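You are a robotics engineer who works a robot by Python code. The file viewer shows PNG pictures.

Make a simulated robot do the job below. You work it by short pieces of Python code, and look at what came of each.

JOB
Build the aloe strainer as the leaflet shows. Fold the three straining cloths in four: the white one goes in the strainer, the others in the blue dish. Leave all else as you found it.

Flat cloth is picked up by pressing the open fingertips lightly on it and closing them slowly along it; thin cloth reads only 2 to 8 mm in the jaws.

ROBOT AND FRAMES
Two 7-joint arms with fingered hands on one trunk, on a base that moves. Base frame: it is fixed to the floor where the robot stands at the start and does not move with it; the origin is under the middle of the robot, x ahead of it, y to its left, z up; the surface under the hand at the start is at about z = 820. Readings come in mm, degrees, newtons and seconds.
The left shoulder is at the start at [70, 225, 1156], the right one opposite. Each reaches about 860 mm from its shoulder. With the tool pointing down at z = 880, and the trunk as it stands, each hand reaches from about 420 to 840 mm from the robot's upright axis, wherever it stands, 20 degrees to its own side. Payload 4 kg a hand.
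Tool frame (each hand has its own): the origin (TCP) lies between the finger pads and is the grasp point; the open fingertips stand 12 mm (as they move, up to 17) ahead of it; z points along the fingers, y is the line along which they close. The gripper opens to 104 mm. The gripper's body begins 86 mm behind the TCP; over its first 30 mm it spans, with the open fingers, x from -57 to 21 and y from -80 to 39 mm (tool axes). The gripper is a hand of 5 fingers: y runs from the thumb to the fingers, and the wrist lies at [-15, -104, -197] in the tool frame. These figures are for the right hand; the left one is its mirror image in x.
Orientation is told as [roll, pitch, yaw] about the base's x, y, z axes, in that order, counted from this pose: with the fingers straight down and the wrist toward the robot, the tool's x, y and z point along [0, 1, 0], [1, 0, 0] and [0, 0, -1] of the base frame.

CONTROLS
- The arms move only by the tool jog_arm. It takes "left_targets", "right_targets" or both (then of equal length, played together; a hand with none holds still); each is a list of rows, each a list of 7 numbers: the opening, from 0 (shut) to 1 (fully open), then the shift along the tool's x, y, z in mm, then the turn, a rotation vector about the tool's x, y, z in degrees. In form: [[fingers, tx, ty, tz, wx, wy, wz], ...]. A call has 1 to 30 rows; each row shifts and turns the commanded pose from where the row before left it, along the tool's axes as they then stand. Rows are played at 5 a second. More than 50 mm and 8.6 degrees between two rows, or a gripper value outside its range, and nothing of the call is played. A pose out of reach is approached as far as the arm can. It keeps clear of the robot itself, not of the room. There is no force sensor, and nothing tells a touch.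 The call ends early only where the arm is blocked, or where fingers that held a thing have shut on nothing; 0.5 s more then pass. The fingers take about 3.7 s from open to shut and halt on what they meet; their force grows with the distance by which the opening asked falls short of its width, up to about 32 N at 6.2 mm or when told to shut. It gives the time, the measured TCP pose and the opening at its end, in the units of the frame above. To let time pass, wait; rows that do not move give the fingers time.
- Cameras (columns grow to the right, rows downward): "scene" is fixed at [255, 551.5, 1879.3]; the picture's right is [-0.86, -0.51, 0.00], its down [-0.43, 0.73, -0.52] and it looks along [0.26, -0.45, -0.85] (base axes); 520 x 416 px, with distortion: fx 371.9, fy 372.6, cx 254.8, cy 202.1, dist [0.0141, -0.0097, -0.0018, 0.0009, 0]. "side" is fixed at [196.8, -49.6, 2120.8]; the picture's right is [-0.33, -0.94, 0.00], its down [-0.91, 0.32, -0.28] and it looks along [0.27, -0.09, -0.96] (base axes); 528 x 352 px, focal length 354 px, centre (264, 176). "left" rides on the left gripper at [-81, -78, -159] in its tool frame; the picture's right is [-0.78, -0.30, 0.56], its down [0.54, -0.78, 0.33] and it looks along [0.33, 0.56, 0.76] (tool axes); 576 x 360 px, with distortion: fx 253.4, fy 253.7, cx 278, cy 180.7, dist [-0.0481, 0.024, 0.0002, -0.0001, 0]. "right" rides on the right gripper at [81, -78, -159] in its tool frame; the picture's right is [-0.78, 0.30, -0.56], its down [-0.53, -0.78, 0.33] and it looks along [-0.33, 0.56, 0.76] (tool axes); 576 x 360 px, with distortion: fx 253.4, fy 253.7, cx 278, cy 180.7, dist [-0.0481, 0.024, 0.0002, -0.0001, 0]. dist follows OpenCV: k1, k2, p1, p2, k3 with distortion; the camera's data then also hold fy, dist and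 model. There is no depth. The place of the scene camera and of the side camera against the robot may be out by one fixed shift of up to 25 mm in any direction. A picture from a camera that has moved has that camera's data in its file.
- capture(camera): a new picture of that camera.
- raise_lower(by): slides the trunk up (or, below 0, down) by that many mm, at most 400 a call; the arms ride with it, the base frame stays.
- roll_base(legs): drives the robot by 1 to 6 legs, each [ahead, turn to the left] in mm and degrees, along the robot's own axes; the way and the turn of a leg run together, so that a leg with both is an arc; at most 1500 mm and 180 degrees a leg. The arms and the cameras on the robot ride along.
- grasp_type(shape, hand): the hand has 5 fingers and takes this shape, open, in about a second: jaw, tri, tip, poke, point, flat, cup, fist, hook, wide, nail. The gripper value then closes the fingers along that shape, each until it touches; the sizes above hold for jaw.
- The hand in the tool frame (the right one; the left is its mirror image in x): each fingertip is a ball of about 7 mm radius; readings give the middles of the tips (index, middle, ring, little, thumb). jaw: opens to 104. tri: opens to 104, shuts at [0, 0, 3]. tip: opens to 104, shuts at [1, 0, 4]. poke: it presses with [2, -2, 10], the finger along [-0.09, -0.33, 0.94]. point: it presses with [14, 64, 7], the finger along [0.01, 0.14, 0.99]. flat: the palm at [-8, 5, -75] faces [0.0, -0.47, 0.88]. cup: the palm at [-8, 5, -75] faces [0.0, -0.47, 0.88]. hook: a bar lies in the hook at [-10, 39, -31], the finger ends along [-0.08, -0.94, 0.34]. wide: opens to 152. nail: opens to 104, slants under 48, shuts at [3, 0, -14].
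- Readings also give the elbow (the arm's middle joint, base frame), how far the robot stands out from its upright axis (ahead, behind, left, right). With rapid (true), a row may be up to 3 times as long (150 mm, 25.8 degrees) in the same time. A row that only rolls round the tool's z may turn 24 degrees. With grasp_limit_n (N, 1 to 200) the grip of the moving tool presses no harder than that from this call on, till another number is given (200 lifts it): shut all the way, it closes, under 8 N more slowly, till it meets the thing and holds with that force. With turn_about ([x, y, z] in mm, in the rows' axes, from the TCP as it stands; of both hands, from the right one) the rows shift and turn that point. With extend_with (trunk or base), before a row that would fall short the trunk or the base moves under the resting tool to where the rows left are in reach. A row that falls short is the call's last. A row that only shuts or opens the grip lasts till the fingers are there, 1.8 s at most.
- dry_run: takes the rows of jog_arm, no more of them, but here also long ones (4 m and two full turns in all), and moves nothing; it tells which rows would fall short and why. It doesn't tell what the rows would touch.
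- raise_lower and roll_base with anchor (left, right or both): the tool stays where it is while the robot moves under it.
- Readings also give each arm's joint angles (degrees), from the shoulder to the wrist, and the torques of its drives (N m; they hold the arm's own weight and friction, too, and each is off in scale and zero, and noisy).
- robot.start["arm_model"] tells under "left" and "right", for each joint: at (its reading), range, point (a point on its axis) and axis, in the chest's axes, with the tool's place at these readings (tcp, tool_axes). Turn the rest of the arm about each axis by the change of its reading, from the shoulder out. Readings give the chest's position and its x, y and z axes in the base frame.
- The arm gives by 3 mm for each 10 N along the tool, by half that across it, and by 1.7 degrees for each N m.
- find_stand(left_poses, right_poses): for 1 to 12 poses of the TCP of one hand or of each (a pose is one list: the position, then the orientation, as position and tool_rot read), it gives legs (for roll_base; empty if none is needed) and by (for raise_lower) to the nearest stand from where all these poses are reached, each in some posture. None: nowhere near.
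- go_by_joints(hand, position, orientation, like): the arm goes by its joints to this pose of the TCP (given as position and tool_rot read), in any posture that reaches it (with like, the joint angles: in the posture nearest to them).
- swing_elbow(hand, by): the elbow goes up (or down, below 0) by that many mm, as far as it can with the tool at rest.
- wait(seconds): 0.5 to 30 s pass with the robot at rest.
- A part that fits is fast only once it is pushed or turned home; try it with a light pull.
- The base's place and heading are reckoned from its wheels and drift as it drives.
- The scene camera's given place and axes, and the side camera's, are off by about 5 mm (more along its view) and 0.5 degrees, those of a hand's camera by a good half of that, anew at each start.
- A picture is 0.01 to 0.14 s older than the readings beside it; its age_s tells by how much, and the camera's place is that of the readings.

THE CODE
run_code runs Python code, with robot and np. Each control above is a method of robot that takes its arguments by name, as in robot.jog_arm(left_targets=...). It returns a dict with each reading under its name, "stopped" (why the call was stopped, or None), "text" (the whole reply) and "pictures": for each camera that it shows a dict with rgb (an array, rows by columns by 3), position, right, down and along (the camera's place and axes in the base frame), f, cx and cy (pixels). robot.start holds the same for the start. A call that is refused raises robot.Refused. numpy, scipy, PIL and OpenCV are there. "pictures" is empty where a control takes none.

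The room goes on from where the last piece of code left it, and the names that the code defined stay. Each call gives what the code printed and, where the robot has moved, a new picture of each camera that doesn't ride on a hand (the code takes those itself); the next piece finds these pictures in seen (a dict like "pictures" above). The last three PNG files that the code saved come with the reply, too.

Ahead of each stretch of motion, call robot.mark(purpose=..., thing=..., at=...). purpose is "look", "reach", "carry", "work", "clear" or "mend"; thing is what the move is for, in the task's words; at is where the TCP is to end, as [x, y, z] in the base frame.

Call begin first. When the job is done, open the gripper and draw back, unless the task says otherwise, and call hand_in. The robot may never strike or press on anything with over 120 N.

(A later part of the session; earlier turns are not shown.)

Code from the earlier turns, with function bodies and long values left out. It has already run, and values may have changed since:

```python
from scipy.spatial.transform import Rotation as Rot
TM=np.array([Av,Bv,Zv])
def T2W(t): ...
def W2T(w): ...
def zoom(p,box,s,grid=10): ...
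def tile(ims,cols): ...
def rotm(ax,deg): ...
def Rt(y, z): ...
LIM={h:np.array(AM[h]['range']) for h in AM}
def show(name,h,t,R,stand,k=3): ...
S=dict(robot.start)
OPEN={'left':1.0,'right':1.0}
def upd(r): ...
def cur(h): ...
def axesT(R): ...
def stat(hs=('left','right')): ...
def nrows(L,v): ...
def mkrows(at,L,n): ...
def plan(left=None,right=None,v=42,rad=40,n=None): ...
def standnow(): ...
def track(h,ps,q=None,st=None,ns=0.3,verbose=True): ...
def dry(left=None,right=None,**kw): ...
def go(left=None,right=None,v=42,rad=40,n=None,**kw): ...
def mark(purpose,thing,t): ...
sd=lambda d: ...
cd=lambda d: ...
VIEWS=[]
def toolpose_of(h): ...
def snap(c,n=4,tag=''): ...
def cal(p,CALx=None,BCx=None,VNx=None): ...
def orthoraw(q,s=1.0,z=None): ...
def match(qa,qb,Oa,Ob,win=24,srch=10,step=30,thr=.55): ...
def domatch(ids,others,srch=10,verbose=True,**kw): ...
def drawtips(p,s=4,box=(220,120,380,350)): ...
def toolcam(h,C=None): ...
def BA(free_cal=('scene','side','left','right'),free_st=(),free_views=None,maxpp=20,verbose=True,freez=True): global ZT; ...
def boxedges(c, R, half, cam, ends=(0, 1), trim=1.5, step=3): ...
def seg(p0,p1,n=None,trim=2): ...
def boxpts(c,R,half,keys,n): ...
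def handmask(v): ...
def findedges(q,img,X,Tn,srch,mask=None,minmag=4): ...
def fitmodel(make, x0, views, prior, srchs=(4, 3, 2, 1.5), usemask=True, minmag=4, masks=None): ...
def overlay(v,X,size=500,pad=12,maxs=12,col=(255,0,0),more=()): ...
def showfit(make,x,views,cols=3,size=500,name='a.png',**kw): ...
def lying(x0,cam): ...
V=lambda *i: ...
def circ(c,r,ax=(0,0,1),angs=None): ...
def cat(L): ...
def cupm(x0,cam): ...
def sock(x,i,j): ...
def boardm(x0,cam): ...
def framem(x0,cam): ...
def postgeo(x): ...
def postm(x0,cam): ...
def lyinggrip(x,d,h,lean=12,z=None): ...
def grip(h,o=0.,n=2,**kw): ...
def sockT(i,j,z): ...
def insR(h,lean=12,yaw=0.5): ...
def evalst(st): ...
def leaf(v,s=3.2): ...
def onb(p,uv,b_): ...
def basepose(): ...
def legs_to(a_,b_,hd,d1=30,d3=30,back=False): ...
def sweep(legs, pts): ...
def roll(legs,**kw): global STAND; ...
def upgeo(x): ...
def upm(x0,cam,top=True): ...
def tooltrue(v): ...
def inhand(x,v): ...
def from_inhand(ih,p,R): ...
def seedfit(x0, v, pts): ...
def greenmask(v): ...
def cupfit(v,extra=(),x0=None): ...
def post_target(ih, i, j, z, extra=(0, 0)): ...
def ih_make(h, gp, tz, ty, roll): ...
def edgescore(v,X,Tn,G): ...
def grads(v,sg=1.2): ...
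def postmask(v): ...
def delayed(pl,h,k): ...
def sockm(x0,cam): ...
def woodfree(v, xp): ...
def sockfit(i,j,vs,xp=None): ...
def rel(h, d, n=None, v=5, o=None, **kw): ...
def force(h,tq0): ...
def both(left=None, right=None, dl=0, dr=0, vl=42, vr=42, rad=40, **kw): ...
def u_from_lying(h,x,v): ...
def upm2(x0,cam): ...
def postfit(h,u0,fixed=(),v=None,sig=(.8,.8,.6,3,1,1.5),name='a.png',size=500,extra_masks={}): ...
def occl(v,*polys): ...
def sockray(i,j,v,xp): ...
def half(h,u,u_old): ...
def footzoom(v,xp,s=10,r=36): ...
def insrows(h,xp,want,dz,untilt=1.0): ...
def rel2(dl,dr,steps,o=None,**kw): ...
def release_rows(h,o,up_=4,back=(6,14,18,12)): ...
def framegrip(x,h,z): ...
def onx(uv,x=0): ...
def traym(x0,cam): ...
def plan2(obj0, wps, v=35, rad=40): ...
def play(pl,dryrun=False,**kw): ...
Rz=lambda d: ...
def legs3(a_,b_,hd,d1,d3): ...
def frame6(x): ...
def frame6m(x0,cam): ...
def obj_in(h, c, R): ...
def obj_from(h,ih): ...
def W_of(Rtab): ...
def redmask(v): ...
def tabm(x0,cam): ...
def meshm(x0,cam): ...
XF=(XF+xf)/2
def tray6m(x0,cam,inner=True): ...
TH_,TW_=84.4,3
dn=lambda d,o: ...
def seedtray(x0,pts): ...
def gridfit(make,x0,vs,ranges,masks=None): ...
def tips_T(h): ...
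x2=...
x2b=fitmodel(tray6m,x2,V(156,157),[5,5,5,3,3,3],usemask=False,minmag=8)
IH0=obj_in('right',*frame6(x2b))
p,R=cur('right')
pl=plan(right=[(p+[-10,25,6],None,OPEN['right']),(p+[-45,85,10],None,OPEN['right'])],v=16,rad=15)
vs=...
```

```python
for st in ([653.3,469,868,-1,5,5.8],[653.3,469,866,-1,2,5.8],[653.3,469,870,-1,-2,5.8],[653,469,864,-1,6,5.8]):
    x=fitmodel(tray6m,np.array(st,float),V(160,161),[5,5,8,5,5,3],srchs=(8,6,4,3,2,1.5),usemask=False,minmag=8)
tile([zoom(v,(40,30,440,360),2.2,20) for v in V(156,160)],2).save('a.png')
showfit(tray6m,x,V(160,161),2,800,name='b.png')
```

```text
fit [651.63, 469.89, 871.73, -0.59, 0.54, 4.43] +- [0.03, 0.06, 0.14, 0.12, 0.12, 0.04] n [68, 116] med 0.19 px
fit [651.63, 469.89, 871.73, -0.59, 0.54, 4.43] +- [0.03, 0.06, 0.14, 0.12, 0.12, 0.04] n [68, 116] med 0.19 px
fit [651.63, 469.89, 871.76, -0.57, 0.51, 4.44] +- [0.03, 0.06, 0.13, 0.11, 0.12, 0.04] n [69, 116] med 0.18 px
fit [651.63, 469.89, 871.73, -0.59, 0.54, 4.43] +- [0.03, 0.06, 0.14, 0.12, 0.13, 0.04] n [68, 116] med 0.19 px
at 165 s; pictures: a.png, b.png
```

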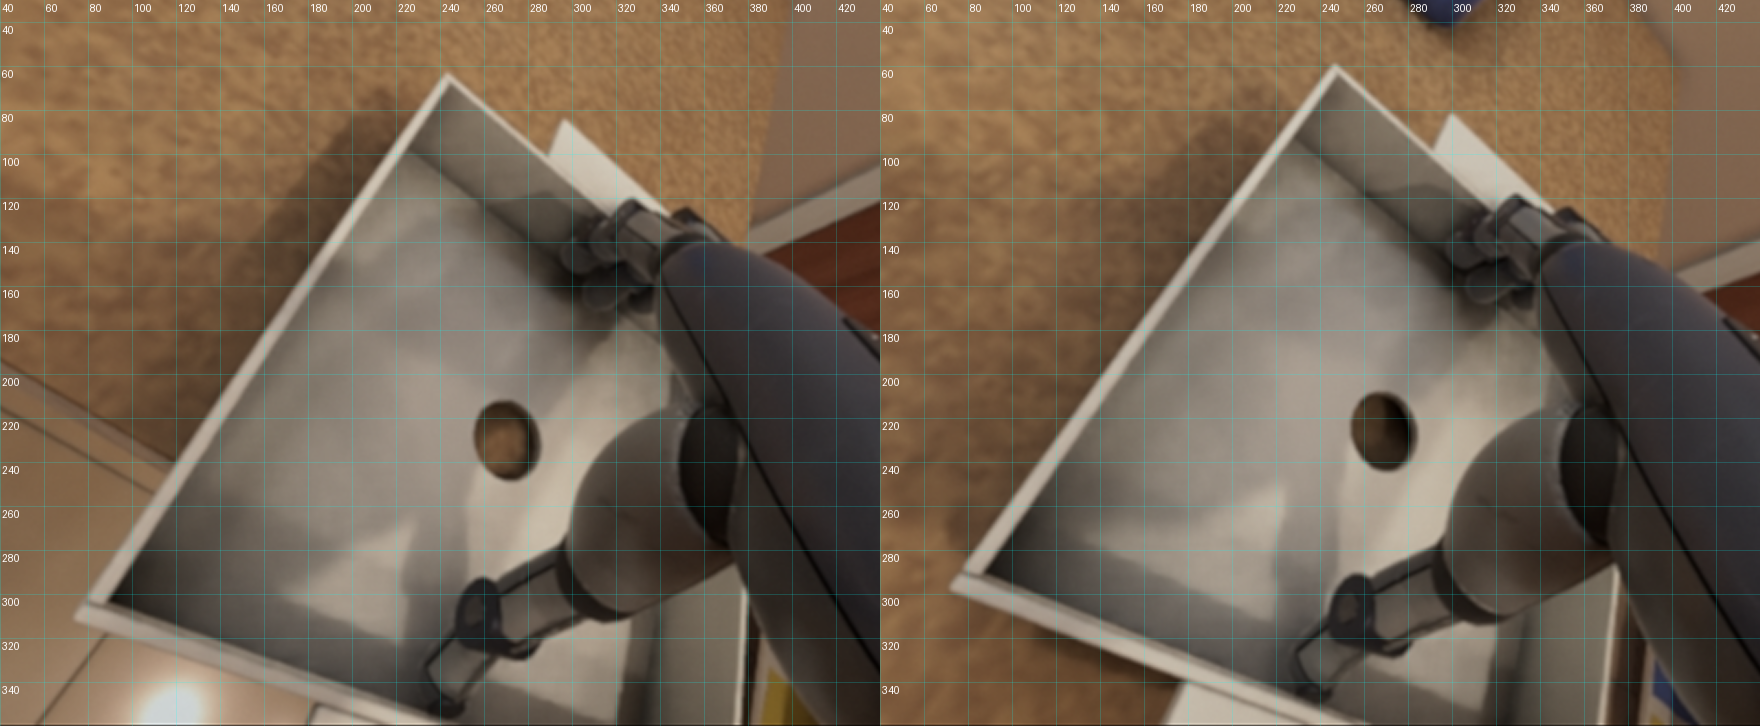

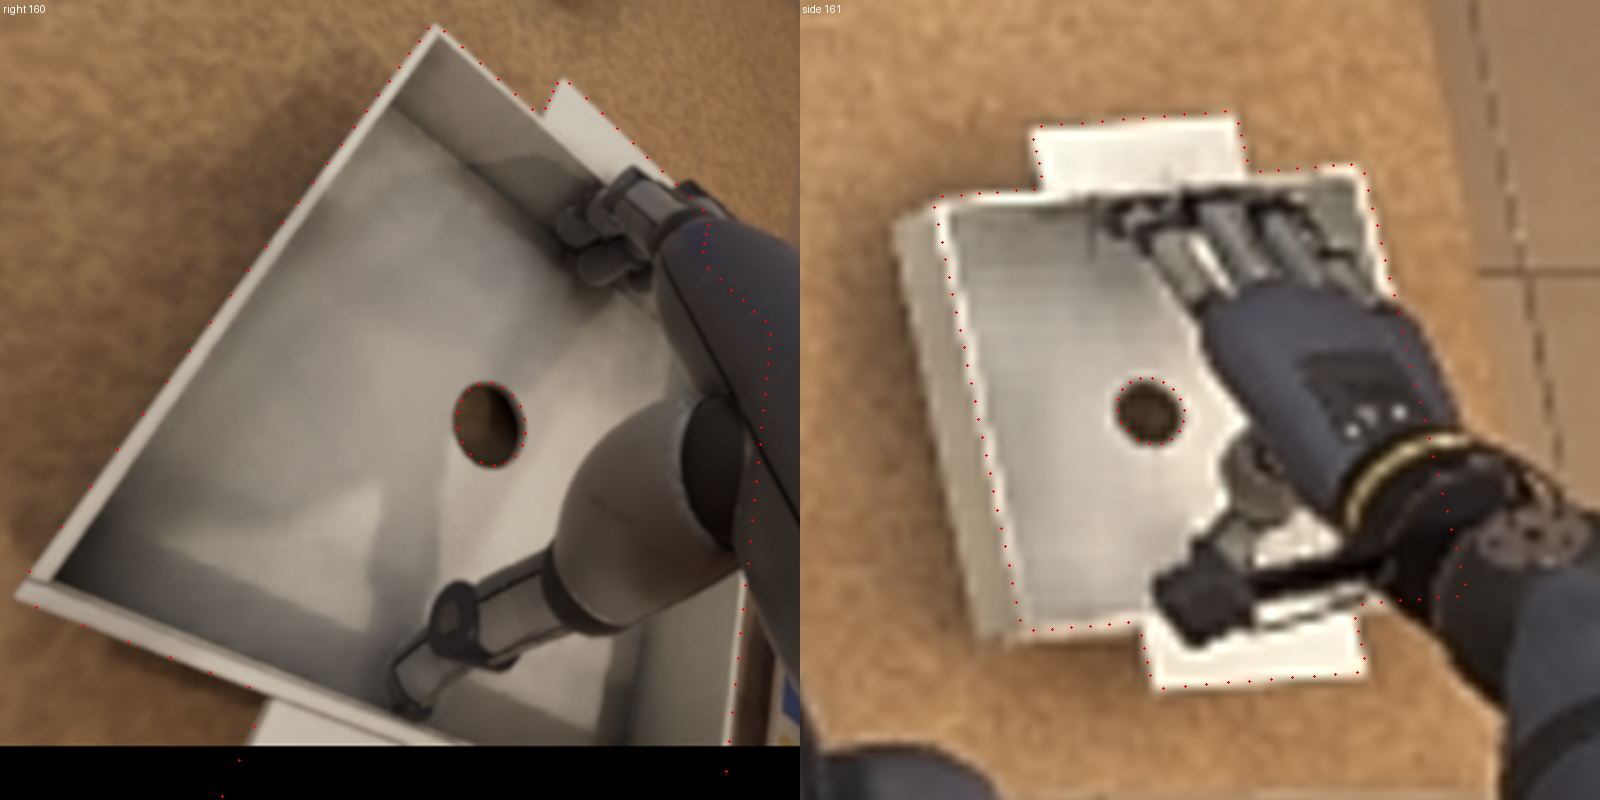

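```python
x3=x; IH1=obj_in('right',*frame6(x3)); print(IH1[0])
upd(robot.wait(seconds=1.5))
vs=[snap(c) for c in ('right','side')]
x4=fitmodel(tray6m,x3,vs,[5,5,8,5,5,3],srchs=(6,4,3,2,1.5),usemask=False,minmag=8)
print(obj_in('right',*frame6(x4))[0], S['right_fingertips'],S['right_width'],S['t'])
stat()
st=(30,210,1,1262)
for yaw in (90,-90):
    R=Rz(yaw)@Rt([0,1,0],[0,0,-1])
    show('yaw %d'%yaw,'right',[15,858,980],R,st)
    show('yaw %d'%yaw,'right',[15,858,1040],R,st)
```

```text
[ -0.1   6.1 -29.1]
fit [651.78, 469.75, 871.99, -0.09, 0.57, 4.18] +- [0.03, 0.07, 0.17, 0.15, 0.15, 0.04] n [69, 115] med 0.25 px
[ -0.2   6.1 -29.1] [[6.4, 80.7, -12.9], [-11.2, 77.3, -8.0], [-28.1, 81.1, -14.9], [-44.8, 75.0, -34.6], [2.0, -64.9, -2.4]] 145.4 167.0
left T [-49.3 570.1 933.8] xyz [[-0.423, 0.906, -0.002], [0.906, 0.423, -0.002], [-0.001, -0.002, -1.0]] w 30.2 q [17, 37, -37, 132, -130, 79, 172] elb [-380.0, 363.0, 1009.0]
right T [653.4 463.6 842.9] xyz [[-0.996, -0.082, -0.044], [-0.082, 0.997, -0.005], [0.044, -0.002, -0.999]] w 145.4 q [91, 118, -132, 93, 131, -20, -66] elb [563.0, 141.0, 1246.0]
t 167.0 chest [179.6, -103.2, 1262.5] base [182.3, -103.9, -18.4]
yaw 90 right 
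     margin 31 [ 75   8 -72  43 101 -70 -62] elbow [ 276.  605. 1186.]
     margin 26 [  67    3  -45   43 -105   81  118] elbow [ 251.  593. 1146.]
     margin 22 [ 64  -1 -31  43  62 -86 -65] elbow [ 231.  587. 1132.]
yaw 90 right 
     margin 33 [  93   10 -104   46  -45   63  116] elbow [ 285.  613. 1275.]
     margin 31 [ 77   8 -63  46 -86  78 123] elbow [ 277.  608. 1200.]
     margin 30 [ 75   7 -55  46  87 -81 -57] elbow [ 269.  605. 1187.]
yaw -90 right NONE
yaw -90 right NONE
at 167 s; pictures: scene, side
```

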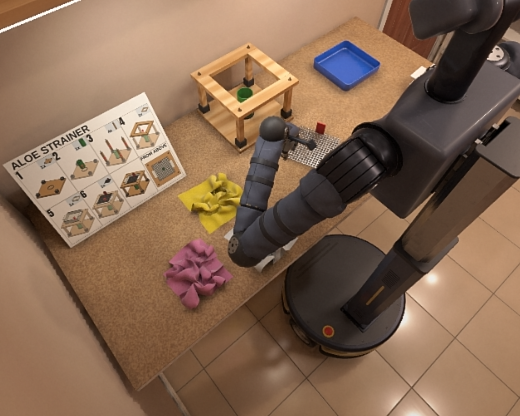

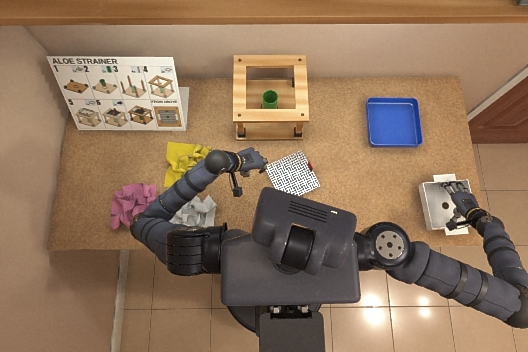

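```python
IH1=obj_in('right',*frame6((x3+x4)/2))
def hand_for(x,ih):
    c,R=frame6(np.array(x,float)); Rh=TM.T@R@ih[1].T; return c-W2T(Rh@ih[0]),Rh
o=OPEN['right']
xh=np.array([XF[0],XF[1],1003.4+38+12,0,0,90.6])
ph,Rh=hand_for(xh,IH1); print(ph,axesT(Rh))
p,R=cur('right')
def Rmix(R0,R1,t): return Rot.from_rotvec(t*Rot.from_matrix(R1@R0.T).as_rotvec()).as_matrix()@R0
wps=[(p+[-40,40,60],Rmix(R,Rh,.08),o),(np.array([330,700,1045.]),Rmix(R,Rh,.6),o),(ph+[25,-8,28],Rh,o),(ph,Rh,o)]
pl=plan(right=wps,v=30,rad=60)
print(len(pl['right'][0]))
tr=track('right',pl['right'][1])
for (pp,RR,_),t in list(zip(pl['right'][1][1:],tr))[::2]: print(np.round(pp),np.round(t[0]).astype(int),np.round(t[3]))
play(pl,True)
```

```text
[  16.   859.6 1024.5] [[0.018, -0.999, -0.037], [-1.0, -0.017, -0.014], [0.014, 0.037, -0.999]]
30
right track: max err 0.0 min margin 18 q end [ 78   9 -68  48  96 -74 -58] elbow end [ 287.  610. 1199.] min elbow z 1183
[647. 470. 852.] [  88  117 -129   95  129  -20  -64] [ 565.  154. 1254.]
[620. 496. 890.] [  78  116 -117  102  125  -21  -56] [ 568.  164. 1281.]
[581. 526. 919.] [  69  114 -106  108  119  -22  -49] [ 573.  181. 1299.]
[537. 557. 941.] [ 62 111 -95 113 112 -24 -42] [ 579.  203. 1307.]
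[492. 587. 964.] [ 58 107 -85 116 107 -29 -35] [ 584.  228. 1304.]
[448. 618. 986.] [ 57 101 -76 117 103 -36 -30] [ 590.  259. 1290.]
[ 403.  649. 1008.] [ 57  93 -68 116 100 -44 -27] [ 592.  298. 1268.]
[ 359.  680. 1030.] [ 58  83 -62 114  98 -54 -26] [ 586.  346. 1239.]
[ 311.  709. 1043.] [ 60  72 -58 110  95 -62 -26] [ 568.  401. 1212.]
[ 260.  737. 1047.] [ 64  61 -59 104  93 -67 -27] [ 538.  454. 1193.]
[ 208.  764. 1048.] [ 67  50 -61  97  92 -70 -30] [ 499.  502. 1184.]
[ 156.  791. 1050.] [ 71  40 -64  88  93 -72 -35] [ 453.  544. 1184.]
[ 104.  818. 1051.] [ 75  29 -66  75  94 -73 -42] [ 399.  578. 1191.]
[  53.  846. 1052.] [ 78  17 -67  59  97 -75 -52] [ 334.  603. 1203.]
[  22.  858. 1031.] [ 78  10 -68  49  96 -74 -57] [ 294.  609. 1201.]
30 every row is in reach
right track: max err 0.0 min margin 18 q end [ 78   9 -68  48  96 -74 -58] elbow end [ 287.  610. 1199.] min elbow z 1183
at 167 s; pictures: scene, side
```

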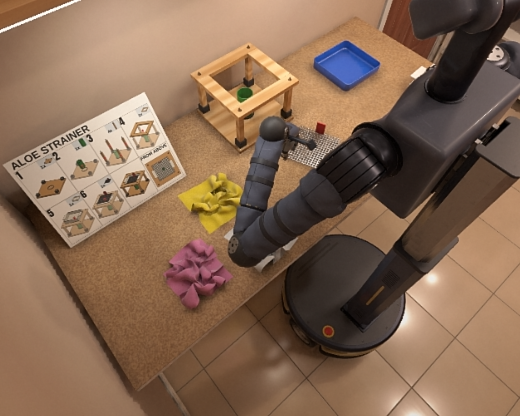

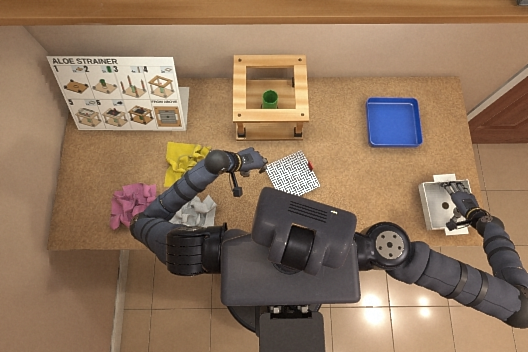

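```python
wps[-1]=(ph+[0,0,5],Rh,o)
pl=plan(right=wps,v=30,rad=60,n=30)
mark('carry','tray',ph+[0,0,5])
play(pl)
vs=[snap(c) for c in ('right','side','scene')]
print([v['id'] for v in vs])
xp=obj_from('right',IH1); print('pred',xp)
x5=fitmodel(tray6m,xp,vs,[5,5,8,5,5,3],srchs=(6,4,3,2,1.5),usemask=False,minmag=8)
print(obj_in('right',*frame6(x5))[0], S['right_fingertips'],S['right_width'])
showfit(tray6m,x5,vs,3,640)
```

```text
right at [  15.4  858.6 1031.7] off [-0.7 -1.   2.2] ang 0.2 w 145.4 q [81, 10, -75, 48, 103, -71, -58] elb [295.0, 601.0, 1215.0]
[164, 165, 166]
pred [   8.9  857.6 1060.6    0.1   -0.1   90.7]
fit [8.81, 859.46, 1057.46, 0.63, -0.87, 90.63] +- [0.06, 0.04, 0.13, 0.12, 0.1, 0.04] n [51, 110, 101] med 0.27 px
[ -1.9   6.2 -25.8] [[6.3, 79.8, -12.0], [-11.2, 77.3, -8.0], [-26.6, 80.5, -15.7], [-44.8, 75.0, -34.6], [3.2, -65.1, -3.2]] 145.4
at 173 s; pictures: scene, side, a.png
```

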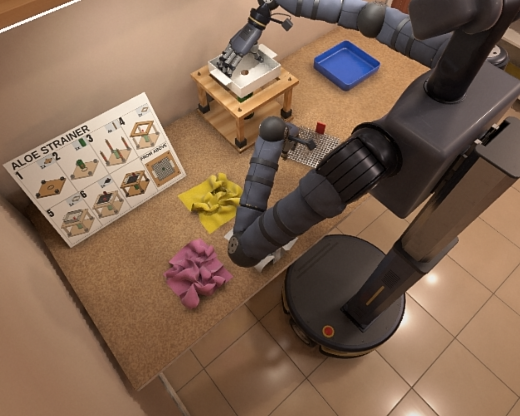

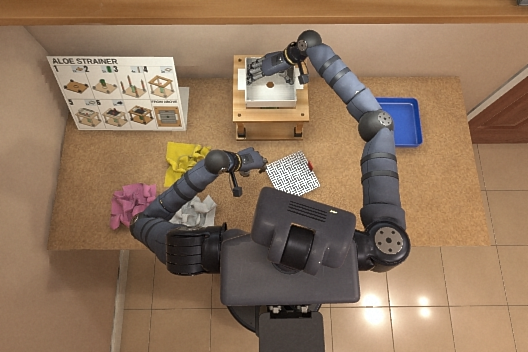

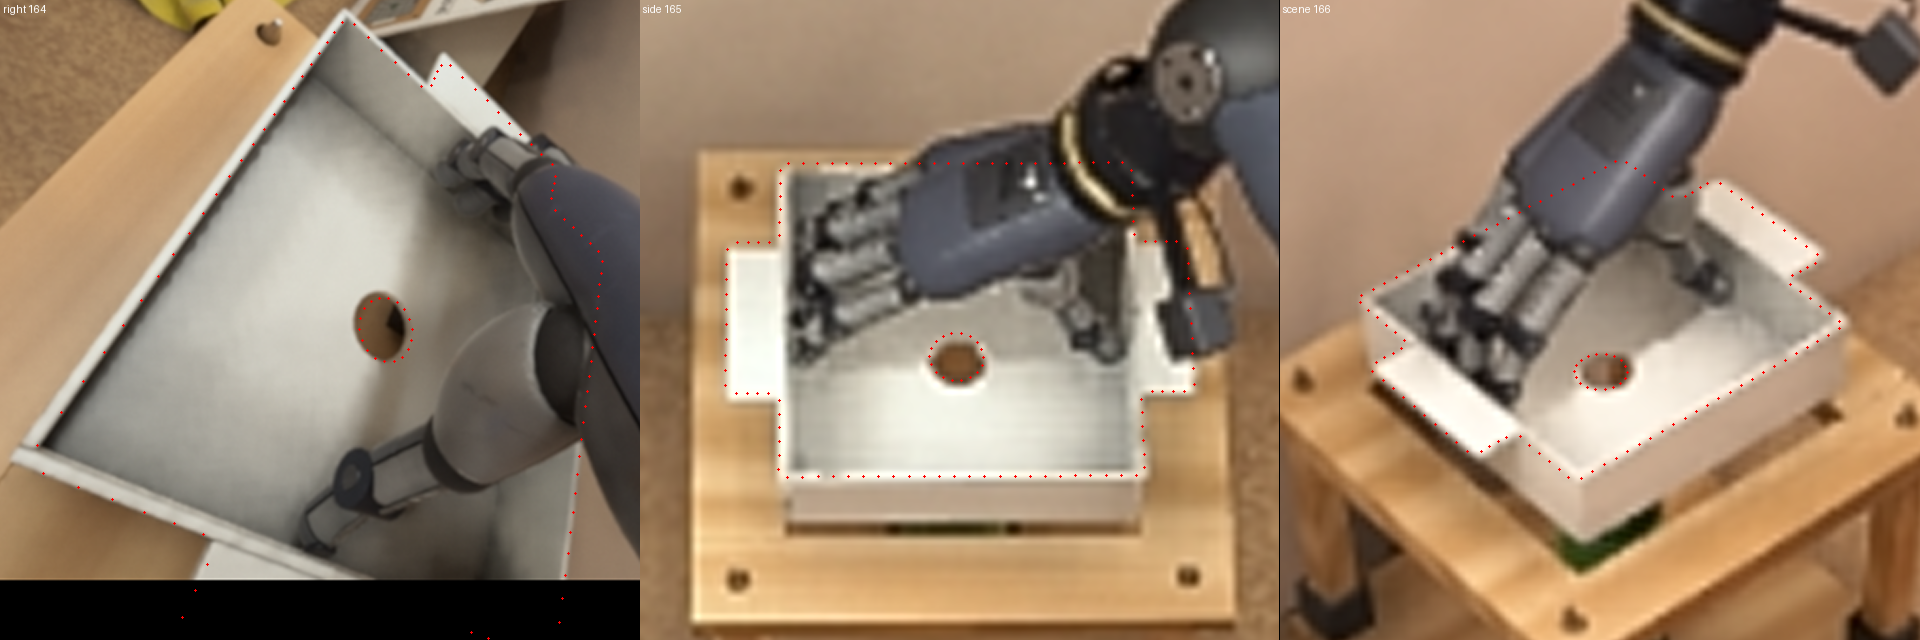

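```python
for st in ([9,856,1058,0,0,90.6],[9,855,1060,0,0,90.6],[10,856,1055,0,0,90.6]):
    x5=fitmodel(tray6m,np.array(st,float),V(164,165,166),[5,5,8,5,5,3],srchs=(5,4,3,2,1.5),usemask=False,minmag=8)
xs=fitmodel(tray6m,x5,V(165,166),[5,5,8,5,5,3],srchs=(3,2,1.5),usemask=False,minmag=8)
xr=fitmodel(tray6m,x5,V(164),[5,5,8,5,5,3],srchs=(3,2,1.5),usemask=False,minmag=8)
xf=fitmodel(frame6m,XF,V(165,166),[3,3,1,.3,.3,1],srchs=(3,2,1.5),usemask=False,minmag=8)
xf2=fitmodel(frame6m,XF,V(157,158,161,163),[3,3,1,.3,.3,1],srchs=(3,2,1.5),usemask=False,minmag=8)
showfit(tray6m,x5,V(164,165,166),3,640)
showfit(frame6m,xf2,V(164,165,166),3,640,name='b.png')
```

```text
fit [8.43, 856.34, 1060.25, 0.23, -1.37, 90.8] +- [0.08, 0.05, 0.08, 0.08, 0.07, 0.05] n [67, 112, 100] med 0.20 px
fit [8.43, 856.34, 1060.25, 0.23, -1.37, 90.8] +- [0.08, 0.05, 0.08, 0.08, 0.07, 0.05] n [67, 112, 100] med 0.20 px
fit [8.64, 856.37, 1058.79, -0.49, -2.38, 90.66] +- [0.07, 0.04, 0.13, 0.11, 0.09, 0.04] n [66, 113, 107] med 0.22 px
fit [8.74, 855.1, 1059.88, -0.33, -2.43, 90.43] +- [0.26, 0.35, 0.41, 0.14, 0.18, 0.16] n [115, 109] med 0.17 px
fit [8.45, 856.34, 1060.2, -1.91, -3.91, 90.72] +- [0.06, 0.04, 0.26, 0.19, 0.18, 0.04] n [74] med 0.18 px
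fit [9.9, 858.64, 1003.55, 0.0, -0.08, 0.47] +- [0.19, 0.28, 0.32, 0.1, 0.1, 0.09] n [171, 163] med 0.16 px
fit [9.84, 858.46, 1003.53, 0.14, -0.11, 0.56] +- [0.09, 0.17, 0.22, 0.08, 0.06, 0.05] n [192, 192, 192, 192] med 0.14 px
at 173 s; pictures: a.png, b.png
```

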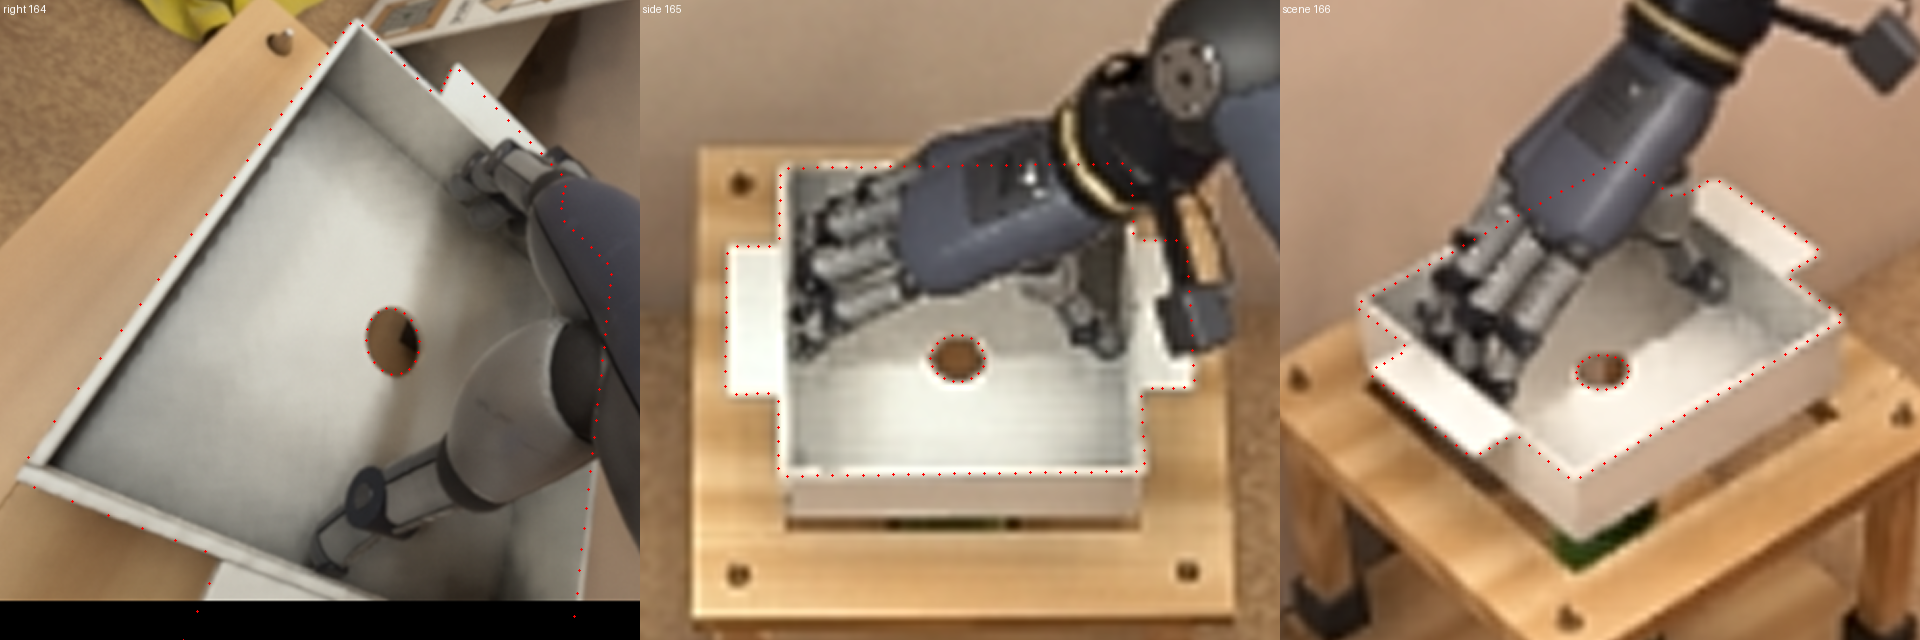

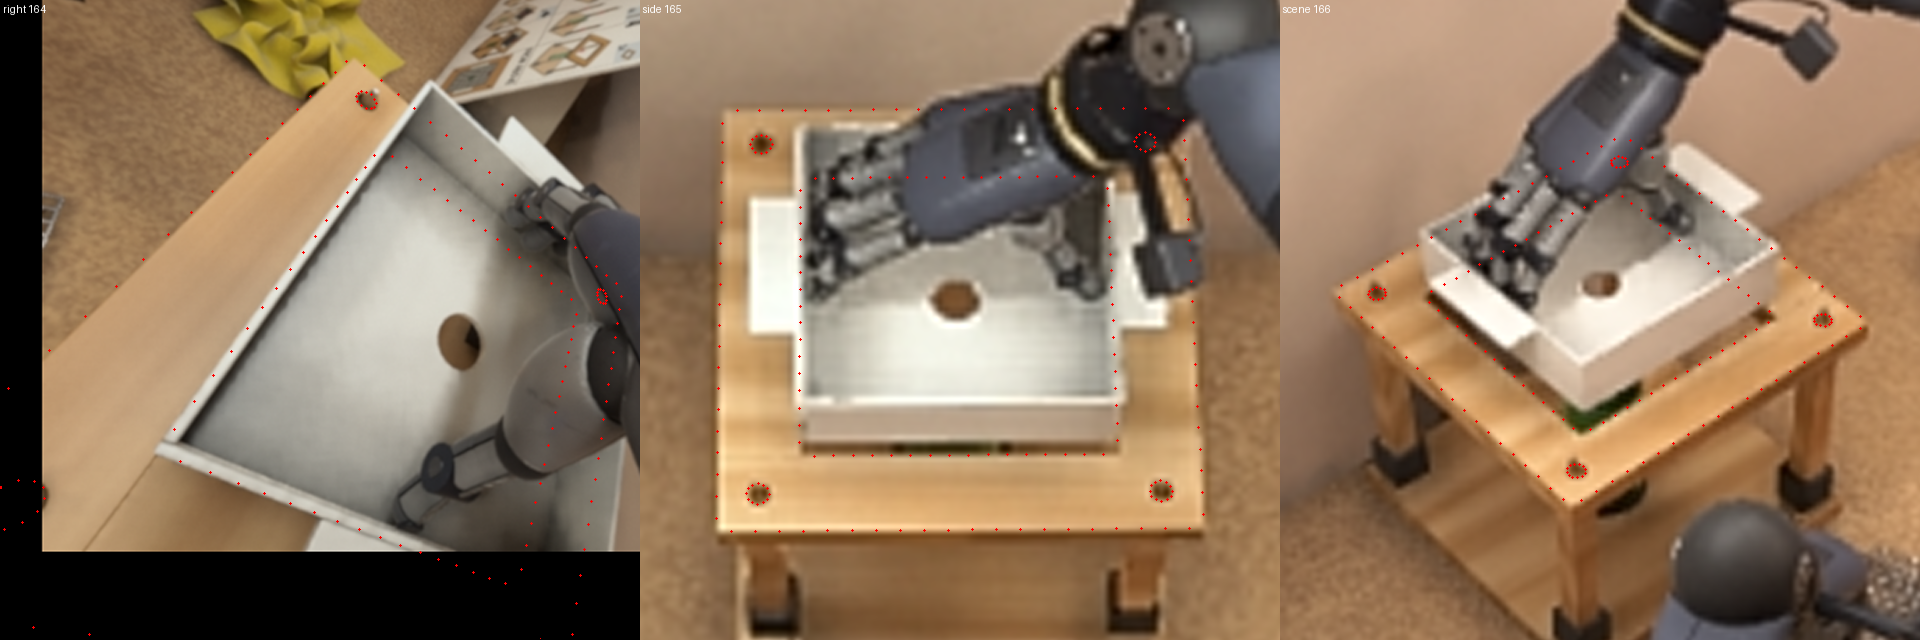

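```python
print(TH_,TW_)
def tray7m(x0,cam):
    c0,R0=frame6(x0); cl=R0.T@(cam-c0)
    def f(x):
        c,R=frame6(x);h=TH_;L=[]
        P,Tn=tray6m(x0,cam)(x); L.append((P,Tn))
        for k in range(4):
            Rk=rotm([0,0,1],90*k); n=Rk@[1,0,0]
            P_=lambda u,v,w:c+R@Rk@[u,v,w]
            if cl@n>h+60:
                if k%2==0: L.append(seg(P_(h,-h,-38),P_(h,h,-38),24,4))
                else: L+= [seg(P_(h,-h,-38),P_(h,-20,-38),8,4),seg(P_(h,55,-38),P_(h,h,-38),4,4)]
        return cat(L)
    return f
x6=fitmodel(tray7m,np.array([8.6,856,1060,0,-2,90.6]),V(165,166),[5,5,8,5,5,3],srchs=(3,2,1.5),usemask=False,minmag=8)
x7=fitmodel(tray7m,x6,V(164,165,166),[5,5,8,5,5,3],srchs=(3,2,1.5),usemask=False,minmag=8)
showfit(tray7m,x7,V(164,165,166),3,640)
v=VIEWS[164]
tile([zoom(v,(60,250,140,330),8,0),zoom(v,(210,40,310,120),8,0)],2).save('b.png')
```

```text
84.4 3
fit [8.57, 855.09, 1060.25, -0.29, -2.28, 90.43] +- [0.26, 0.3, 0.4, 0.14, 0.19, 0.14] n [138, 142] med 0.15 px
fit [8.68, 856.34, 1058.94, -0.4, -2.41, 90.64] +- [0.08, 0.04, 0.12, 0.12, 0.09, 0.05] n [65, 137, 146] med 0.20 px
at 173 s; pictures: a.png, b.png
```

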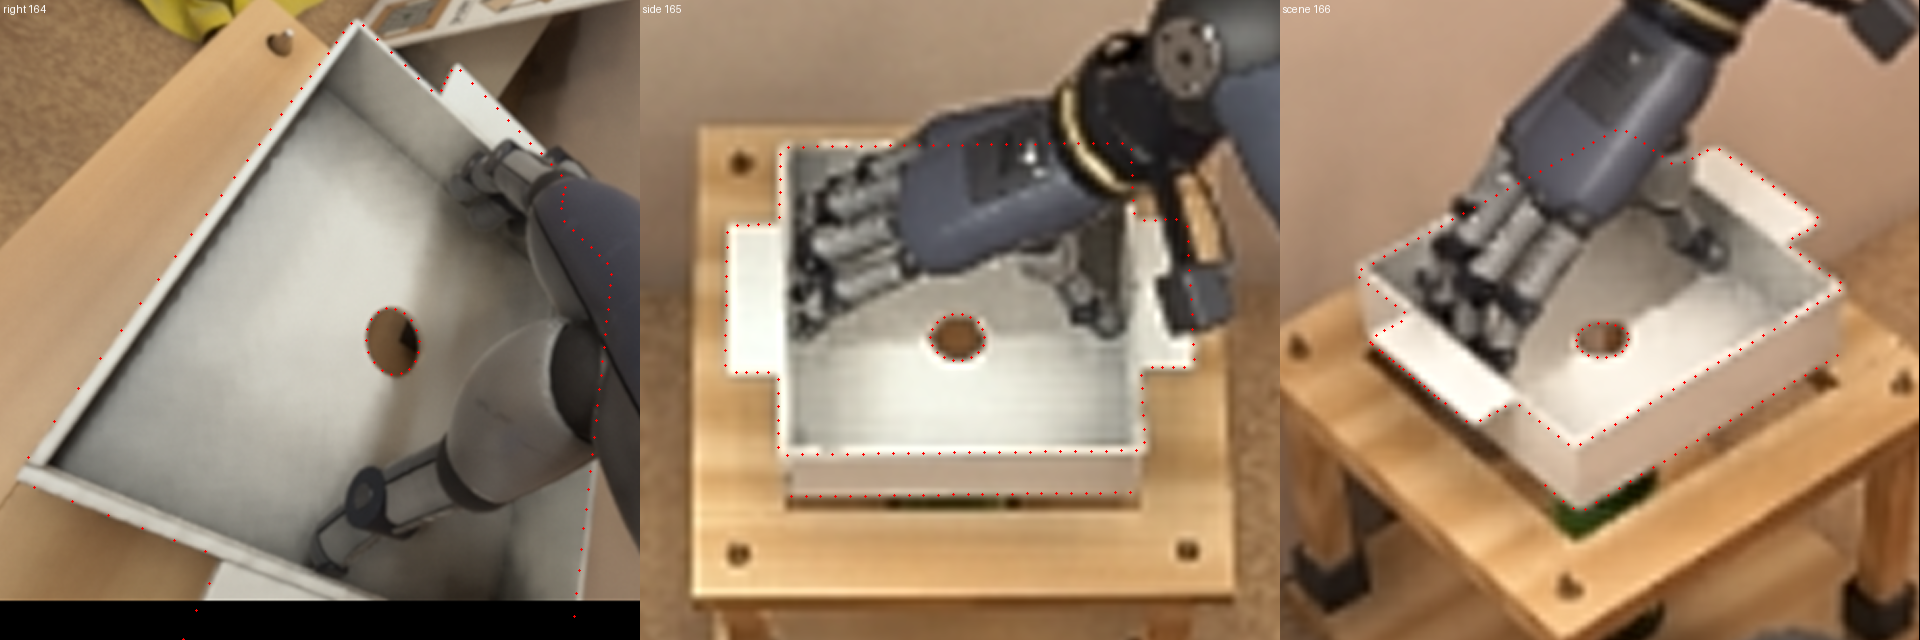

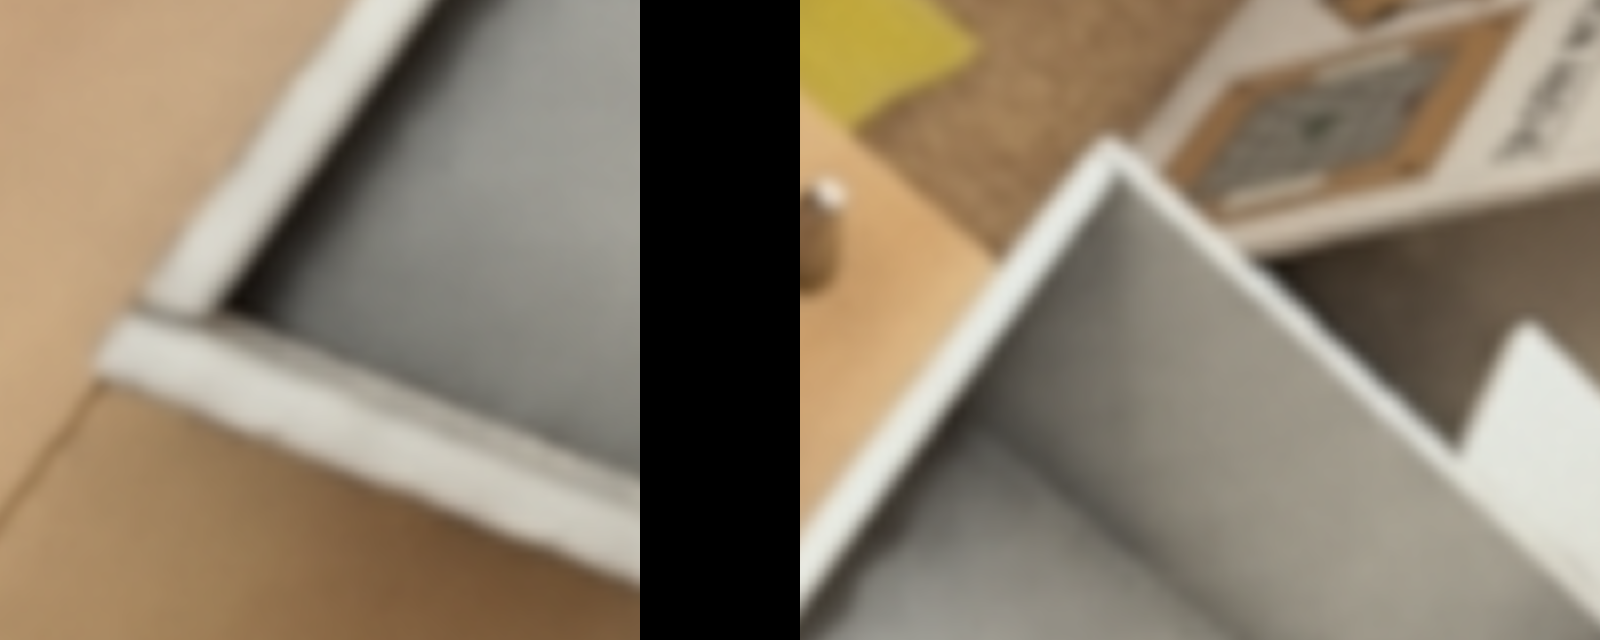

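```python
XF=np.array([9.85,858.5,1003.5,0,0,0.53])
xt=np.array([8.6,855.3,1060,-0.3,-2.3,90.48]); IH2=obj_in('right',*frame6(xt))
ph,Rh=hand_for([XF[0],XF[1],1003.5+38+4,0,0,90.53],IH2)
mark('carry','tray',ph)
go(right=[(ph,Rh,o)],n=3)
vs=[snap(c) for c in ('right','side','scene')]
xp=obj_from('right',IH2); print('pred',xp)
x6=fitmodel(tray7m,xp,vs[1:],[5,5,8,5,5,3],srchs=(3,2,1.5),usemask=False,minmag=8)
x7=fitmodel(tray7m,x6,vs,[5,5,8,5,5,3],srchs=(3,2,1.5),usemask=False,minmag=8)
showfit(tray7m,x6,vs,3,640)
tq0=np.array(S['right_joint torques']); print(tq0,S['right_fingertips'])
```

```text
right at [  17.5  862.7 1017.8] off [ 1.1 -0.3  0.5] ang 0.2 w 145.4 q [79, 11, -75, 50, 101, -69, -59]
pred [  10.9  858.3 1046.    -0.1   -0.1   90.4]
fit [10.81, 858.23, 1046.28, 0.31, 0.61, 90.59] +- [0.26, 0.34, 0.44, 0.15, 0.21, 0.14] n [138, 140] med 0.24 px
fit [10.87, 859.29, 1045.28, 1.0, 0.42, 90.74] +- [0.07, 0.05, 0.1, 0.1, 0.09, 0.04] n [71, 138, 138] med 0.23 px
[20.9 -0.   6.1  1.7  0.8  0.5 -0.1] [[6.3, 79.8, -12.0], [-11.2, 77.3, -8.0], [-26.6, 80.5, -15.7], [-44.8, 75.0, -34.6], [3.2, -65.1, -3.2]]
at 174 s; pictures: scene, side, a.png
```

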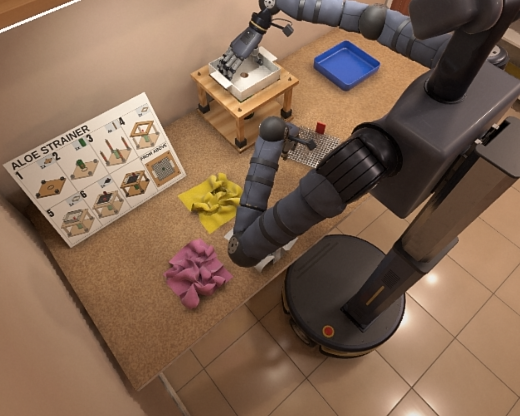

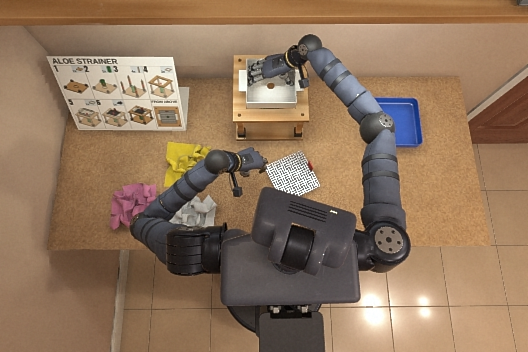

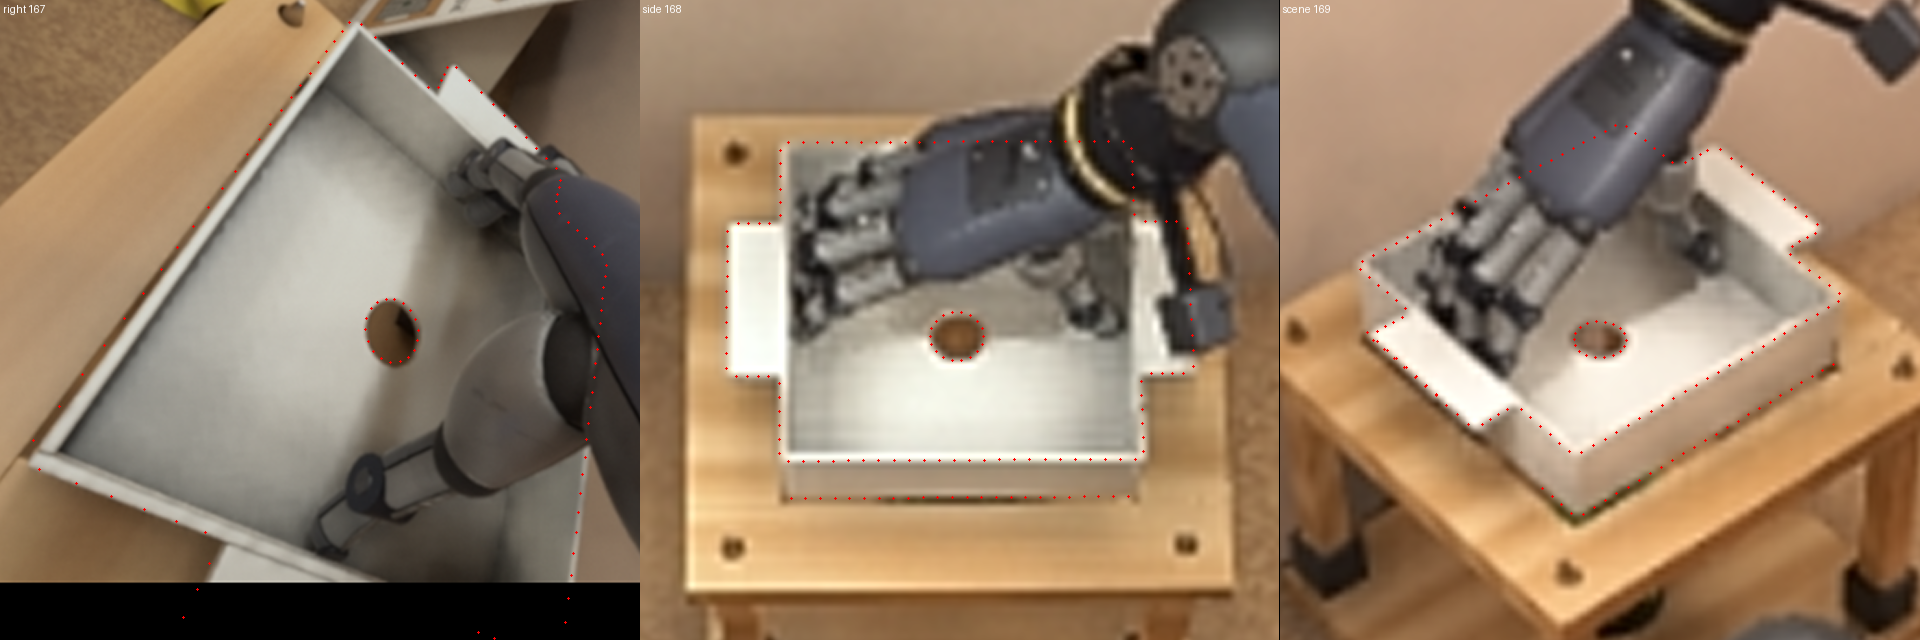

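```python
mark('carry','tray',cur('right')[0]+[-.8,0,-39])
p,R=cur('right')
rows=[[o]+list(R.T@T2W(np.array(d,float)))+[0,0,0] for d in ([-.8,0,-2],[0,0,-3],[0,0,-4],[0,0,-4])]
upd(robot.jog_arm(right_targets=[[float(v) for v in r] for r in rows]))
print(cur('right')[0]-p, force('right',tq0),S['right_fingertips'])
vs=[snap(c) for c in ('right','side','scene')]
xp=obj_from('right',IH2); print('pred',xp)
x6=fitmodel(tray6m,xp,vs[1:],[5,5,8,5,5,3],srchs=(3,2,1.5),usemask=False,minmag=8)
showfit(tray6m,x6,vs,3,640)
```

```text
[ -1.    1.  -13.1] [-0.8  0.8 -0.3] [[6.3, 79.8, -12.0], [-11.2, 78.3, -8.3], [-26.6, 80.5, -15.7], [-44.8, 75.0, -34.6], [3.2, -65.1, -3.2]]
pred [   9.9  859.3 1032.9   -0.1   -0.1   90.5]
fit [9.81, 859.26, 1033.83, 0.22, 1.19, 90.84] +- [0.2, 0.33, 0.38, 0.15, 0.19, 0.13] n [115, 112] med 0.15 px
at 175 s; pictures: scene, side, a.png
```

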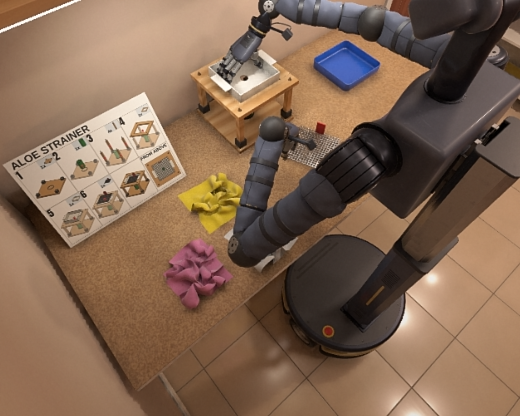

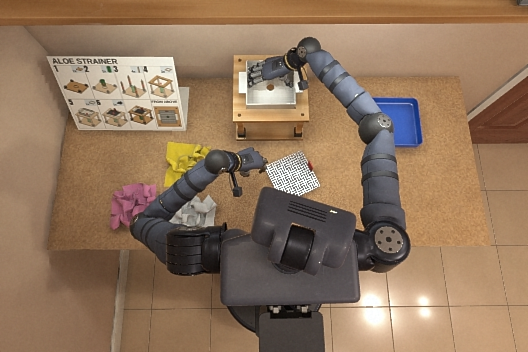

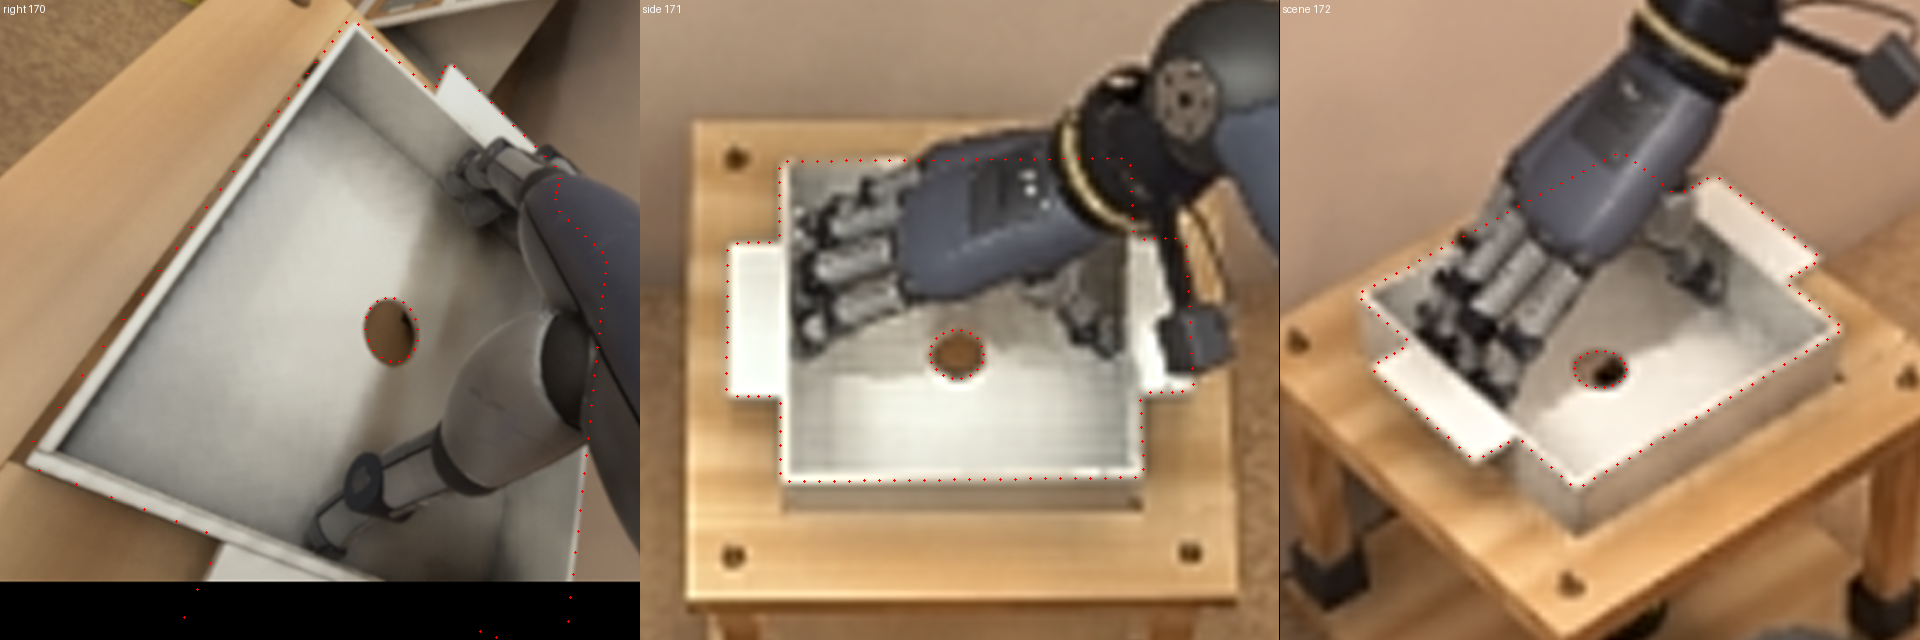

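```python
p,R=cur('right')
def rowsT(h,L):
    R=cur(h)[1]; return [[float(oo)]+[float(v) for v in R.T@T2W(np.array(d,float))]+[0,0,0] for oo,d in L]
upd(robot.jog_arm(right_targets=rowsT('right',[(o,[0,-.3,-5]),(o,[0,-.3,-7]),(o,[0,-.2,-7]),(o,[0,0,-4.5]),(o,[0,0,-2.5])])))
print(cur('right')[0]-p, force('right',tq0),S['right_fingertips'])
vs=[snap(c) for c in ('right','side','scene')]
xp=obj_from('right',IH2); print('pred',xp)
x6=fitmodel(tray6m,xp,vs[1:],[5,5,8,5,5,3],srchs=(3,2,1.5),usemask=False,minmag=8)
showfit(tray6m,x6,vs,3,640)
```

```text
[ -0.5  -1.3 -25.6] [-1.4  1.8 -0.5] [[6.3, 79.8, -12.0], [-11.3, 76.9, -8.3], [-26.6, 80.5, -15.7], [-44.8, 75.0, -34.6], [3.2, -65.1, -3.2]]
pred [   9.4  858.  1007.3   -0.1   -0.1   90.5]
fit [9.25, 858.45, 1008.36, 0.59, -0.19, 90.71] +- [0.22, 0.33, 0.41, 0.16, 0.2, 0.16] n [111, 114] med 0.14 px
at 177 s; pictures: scene, side, a.png
```

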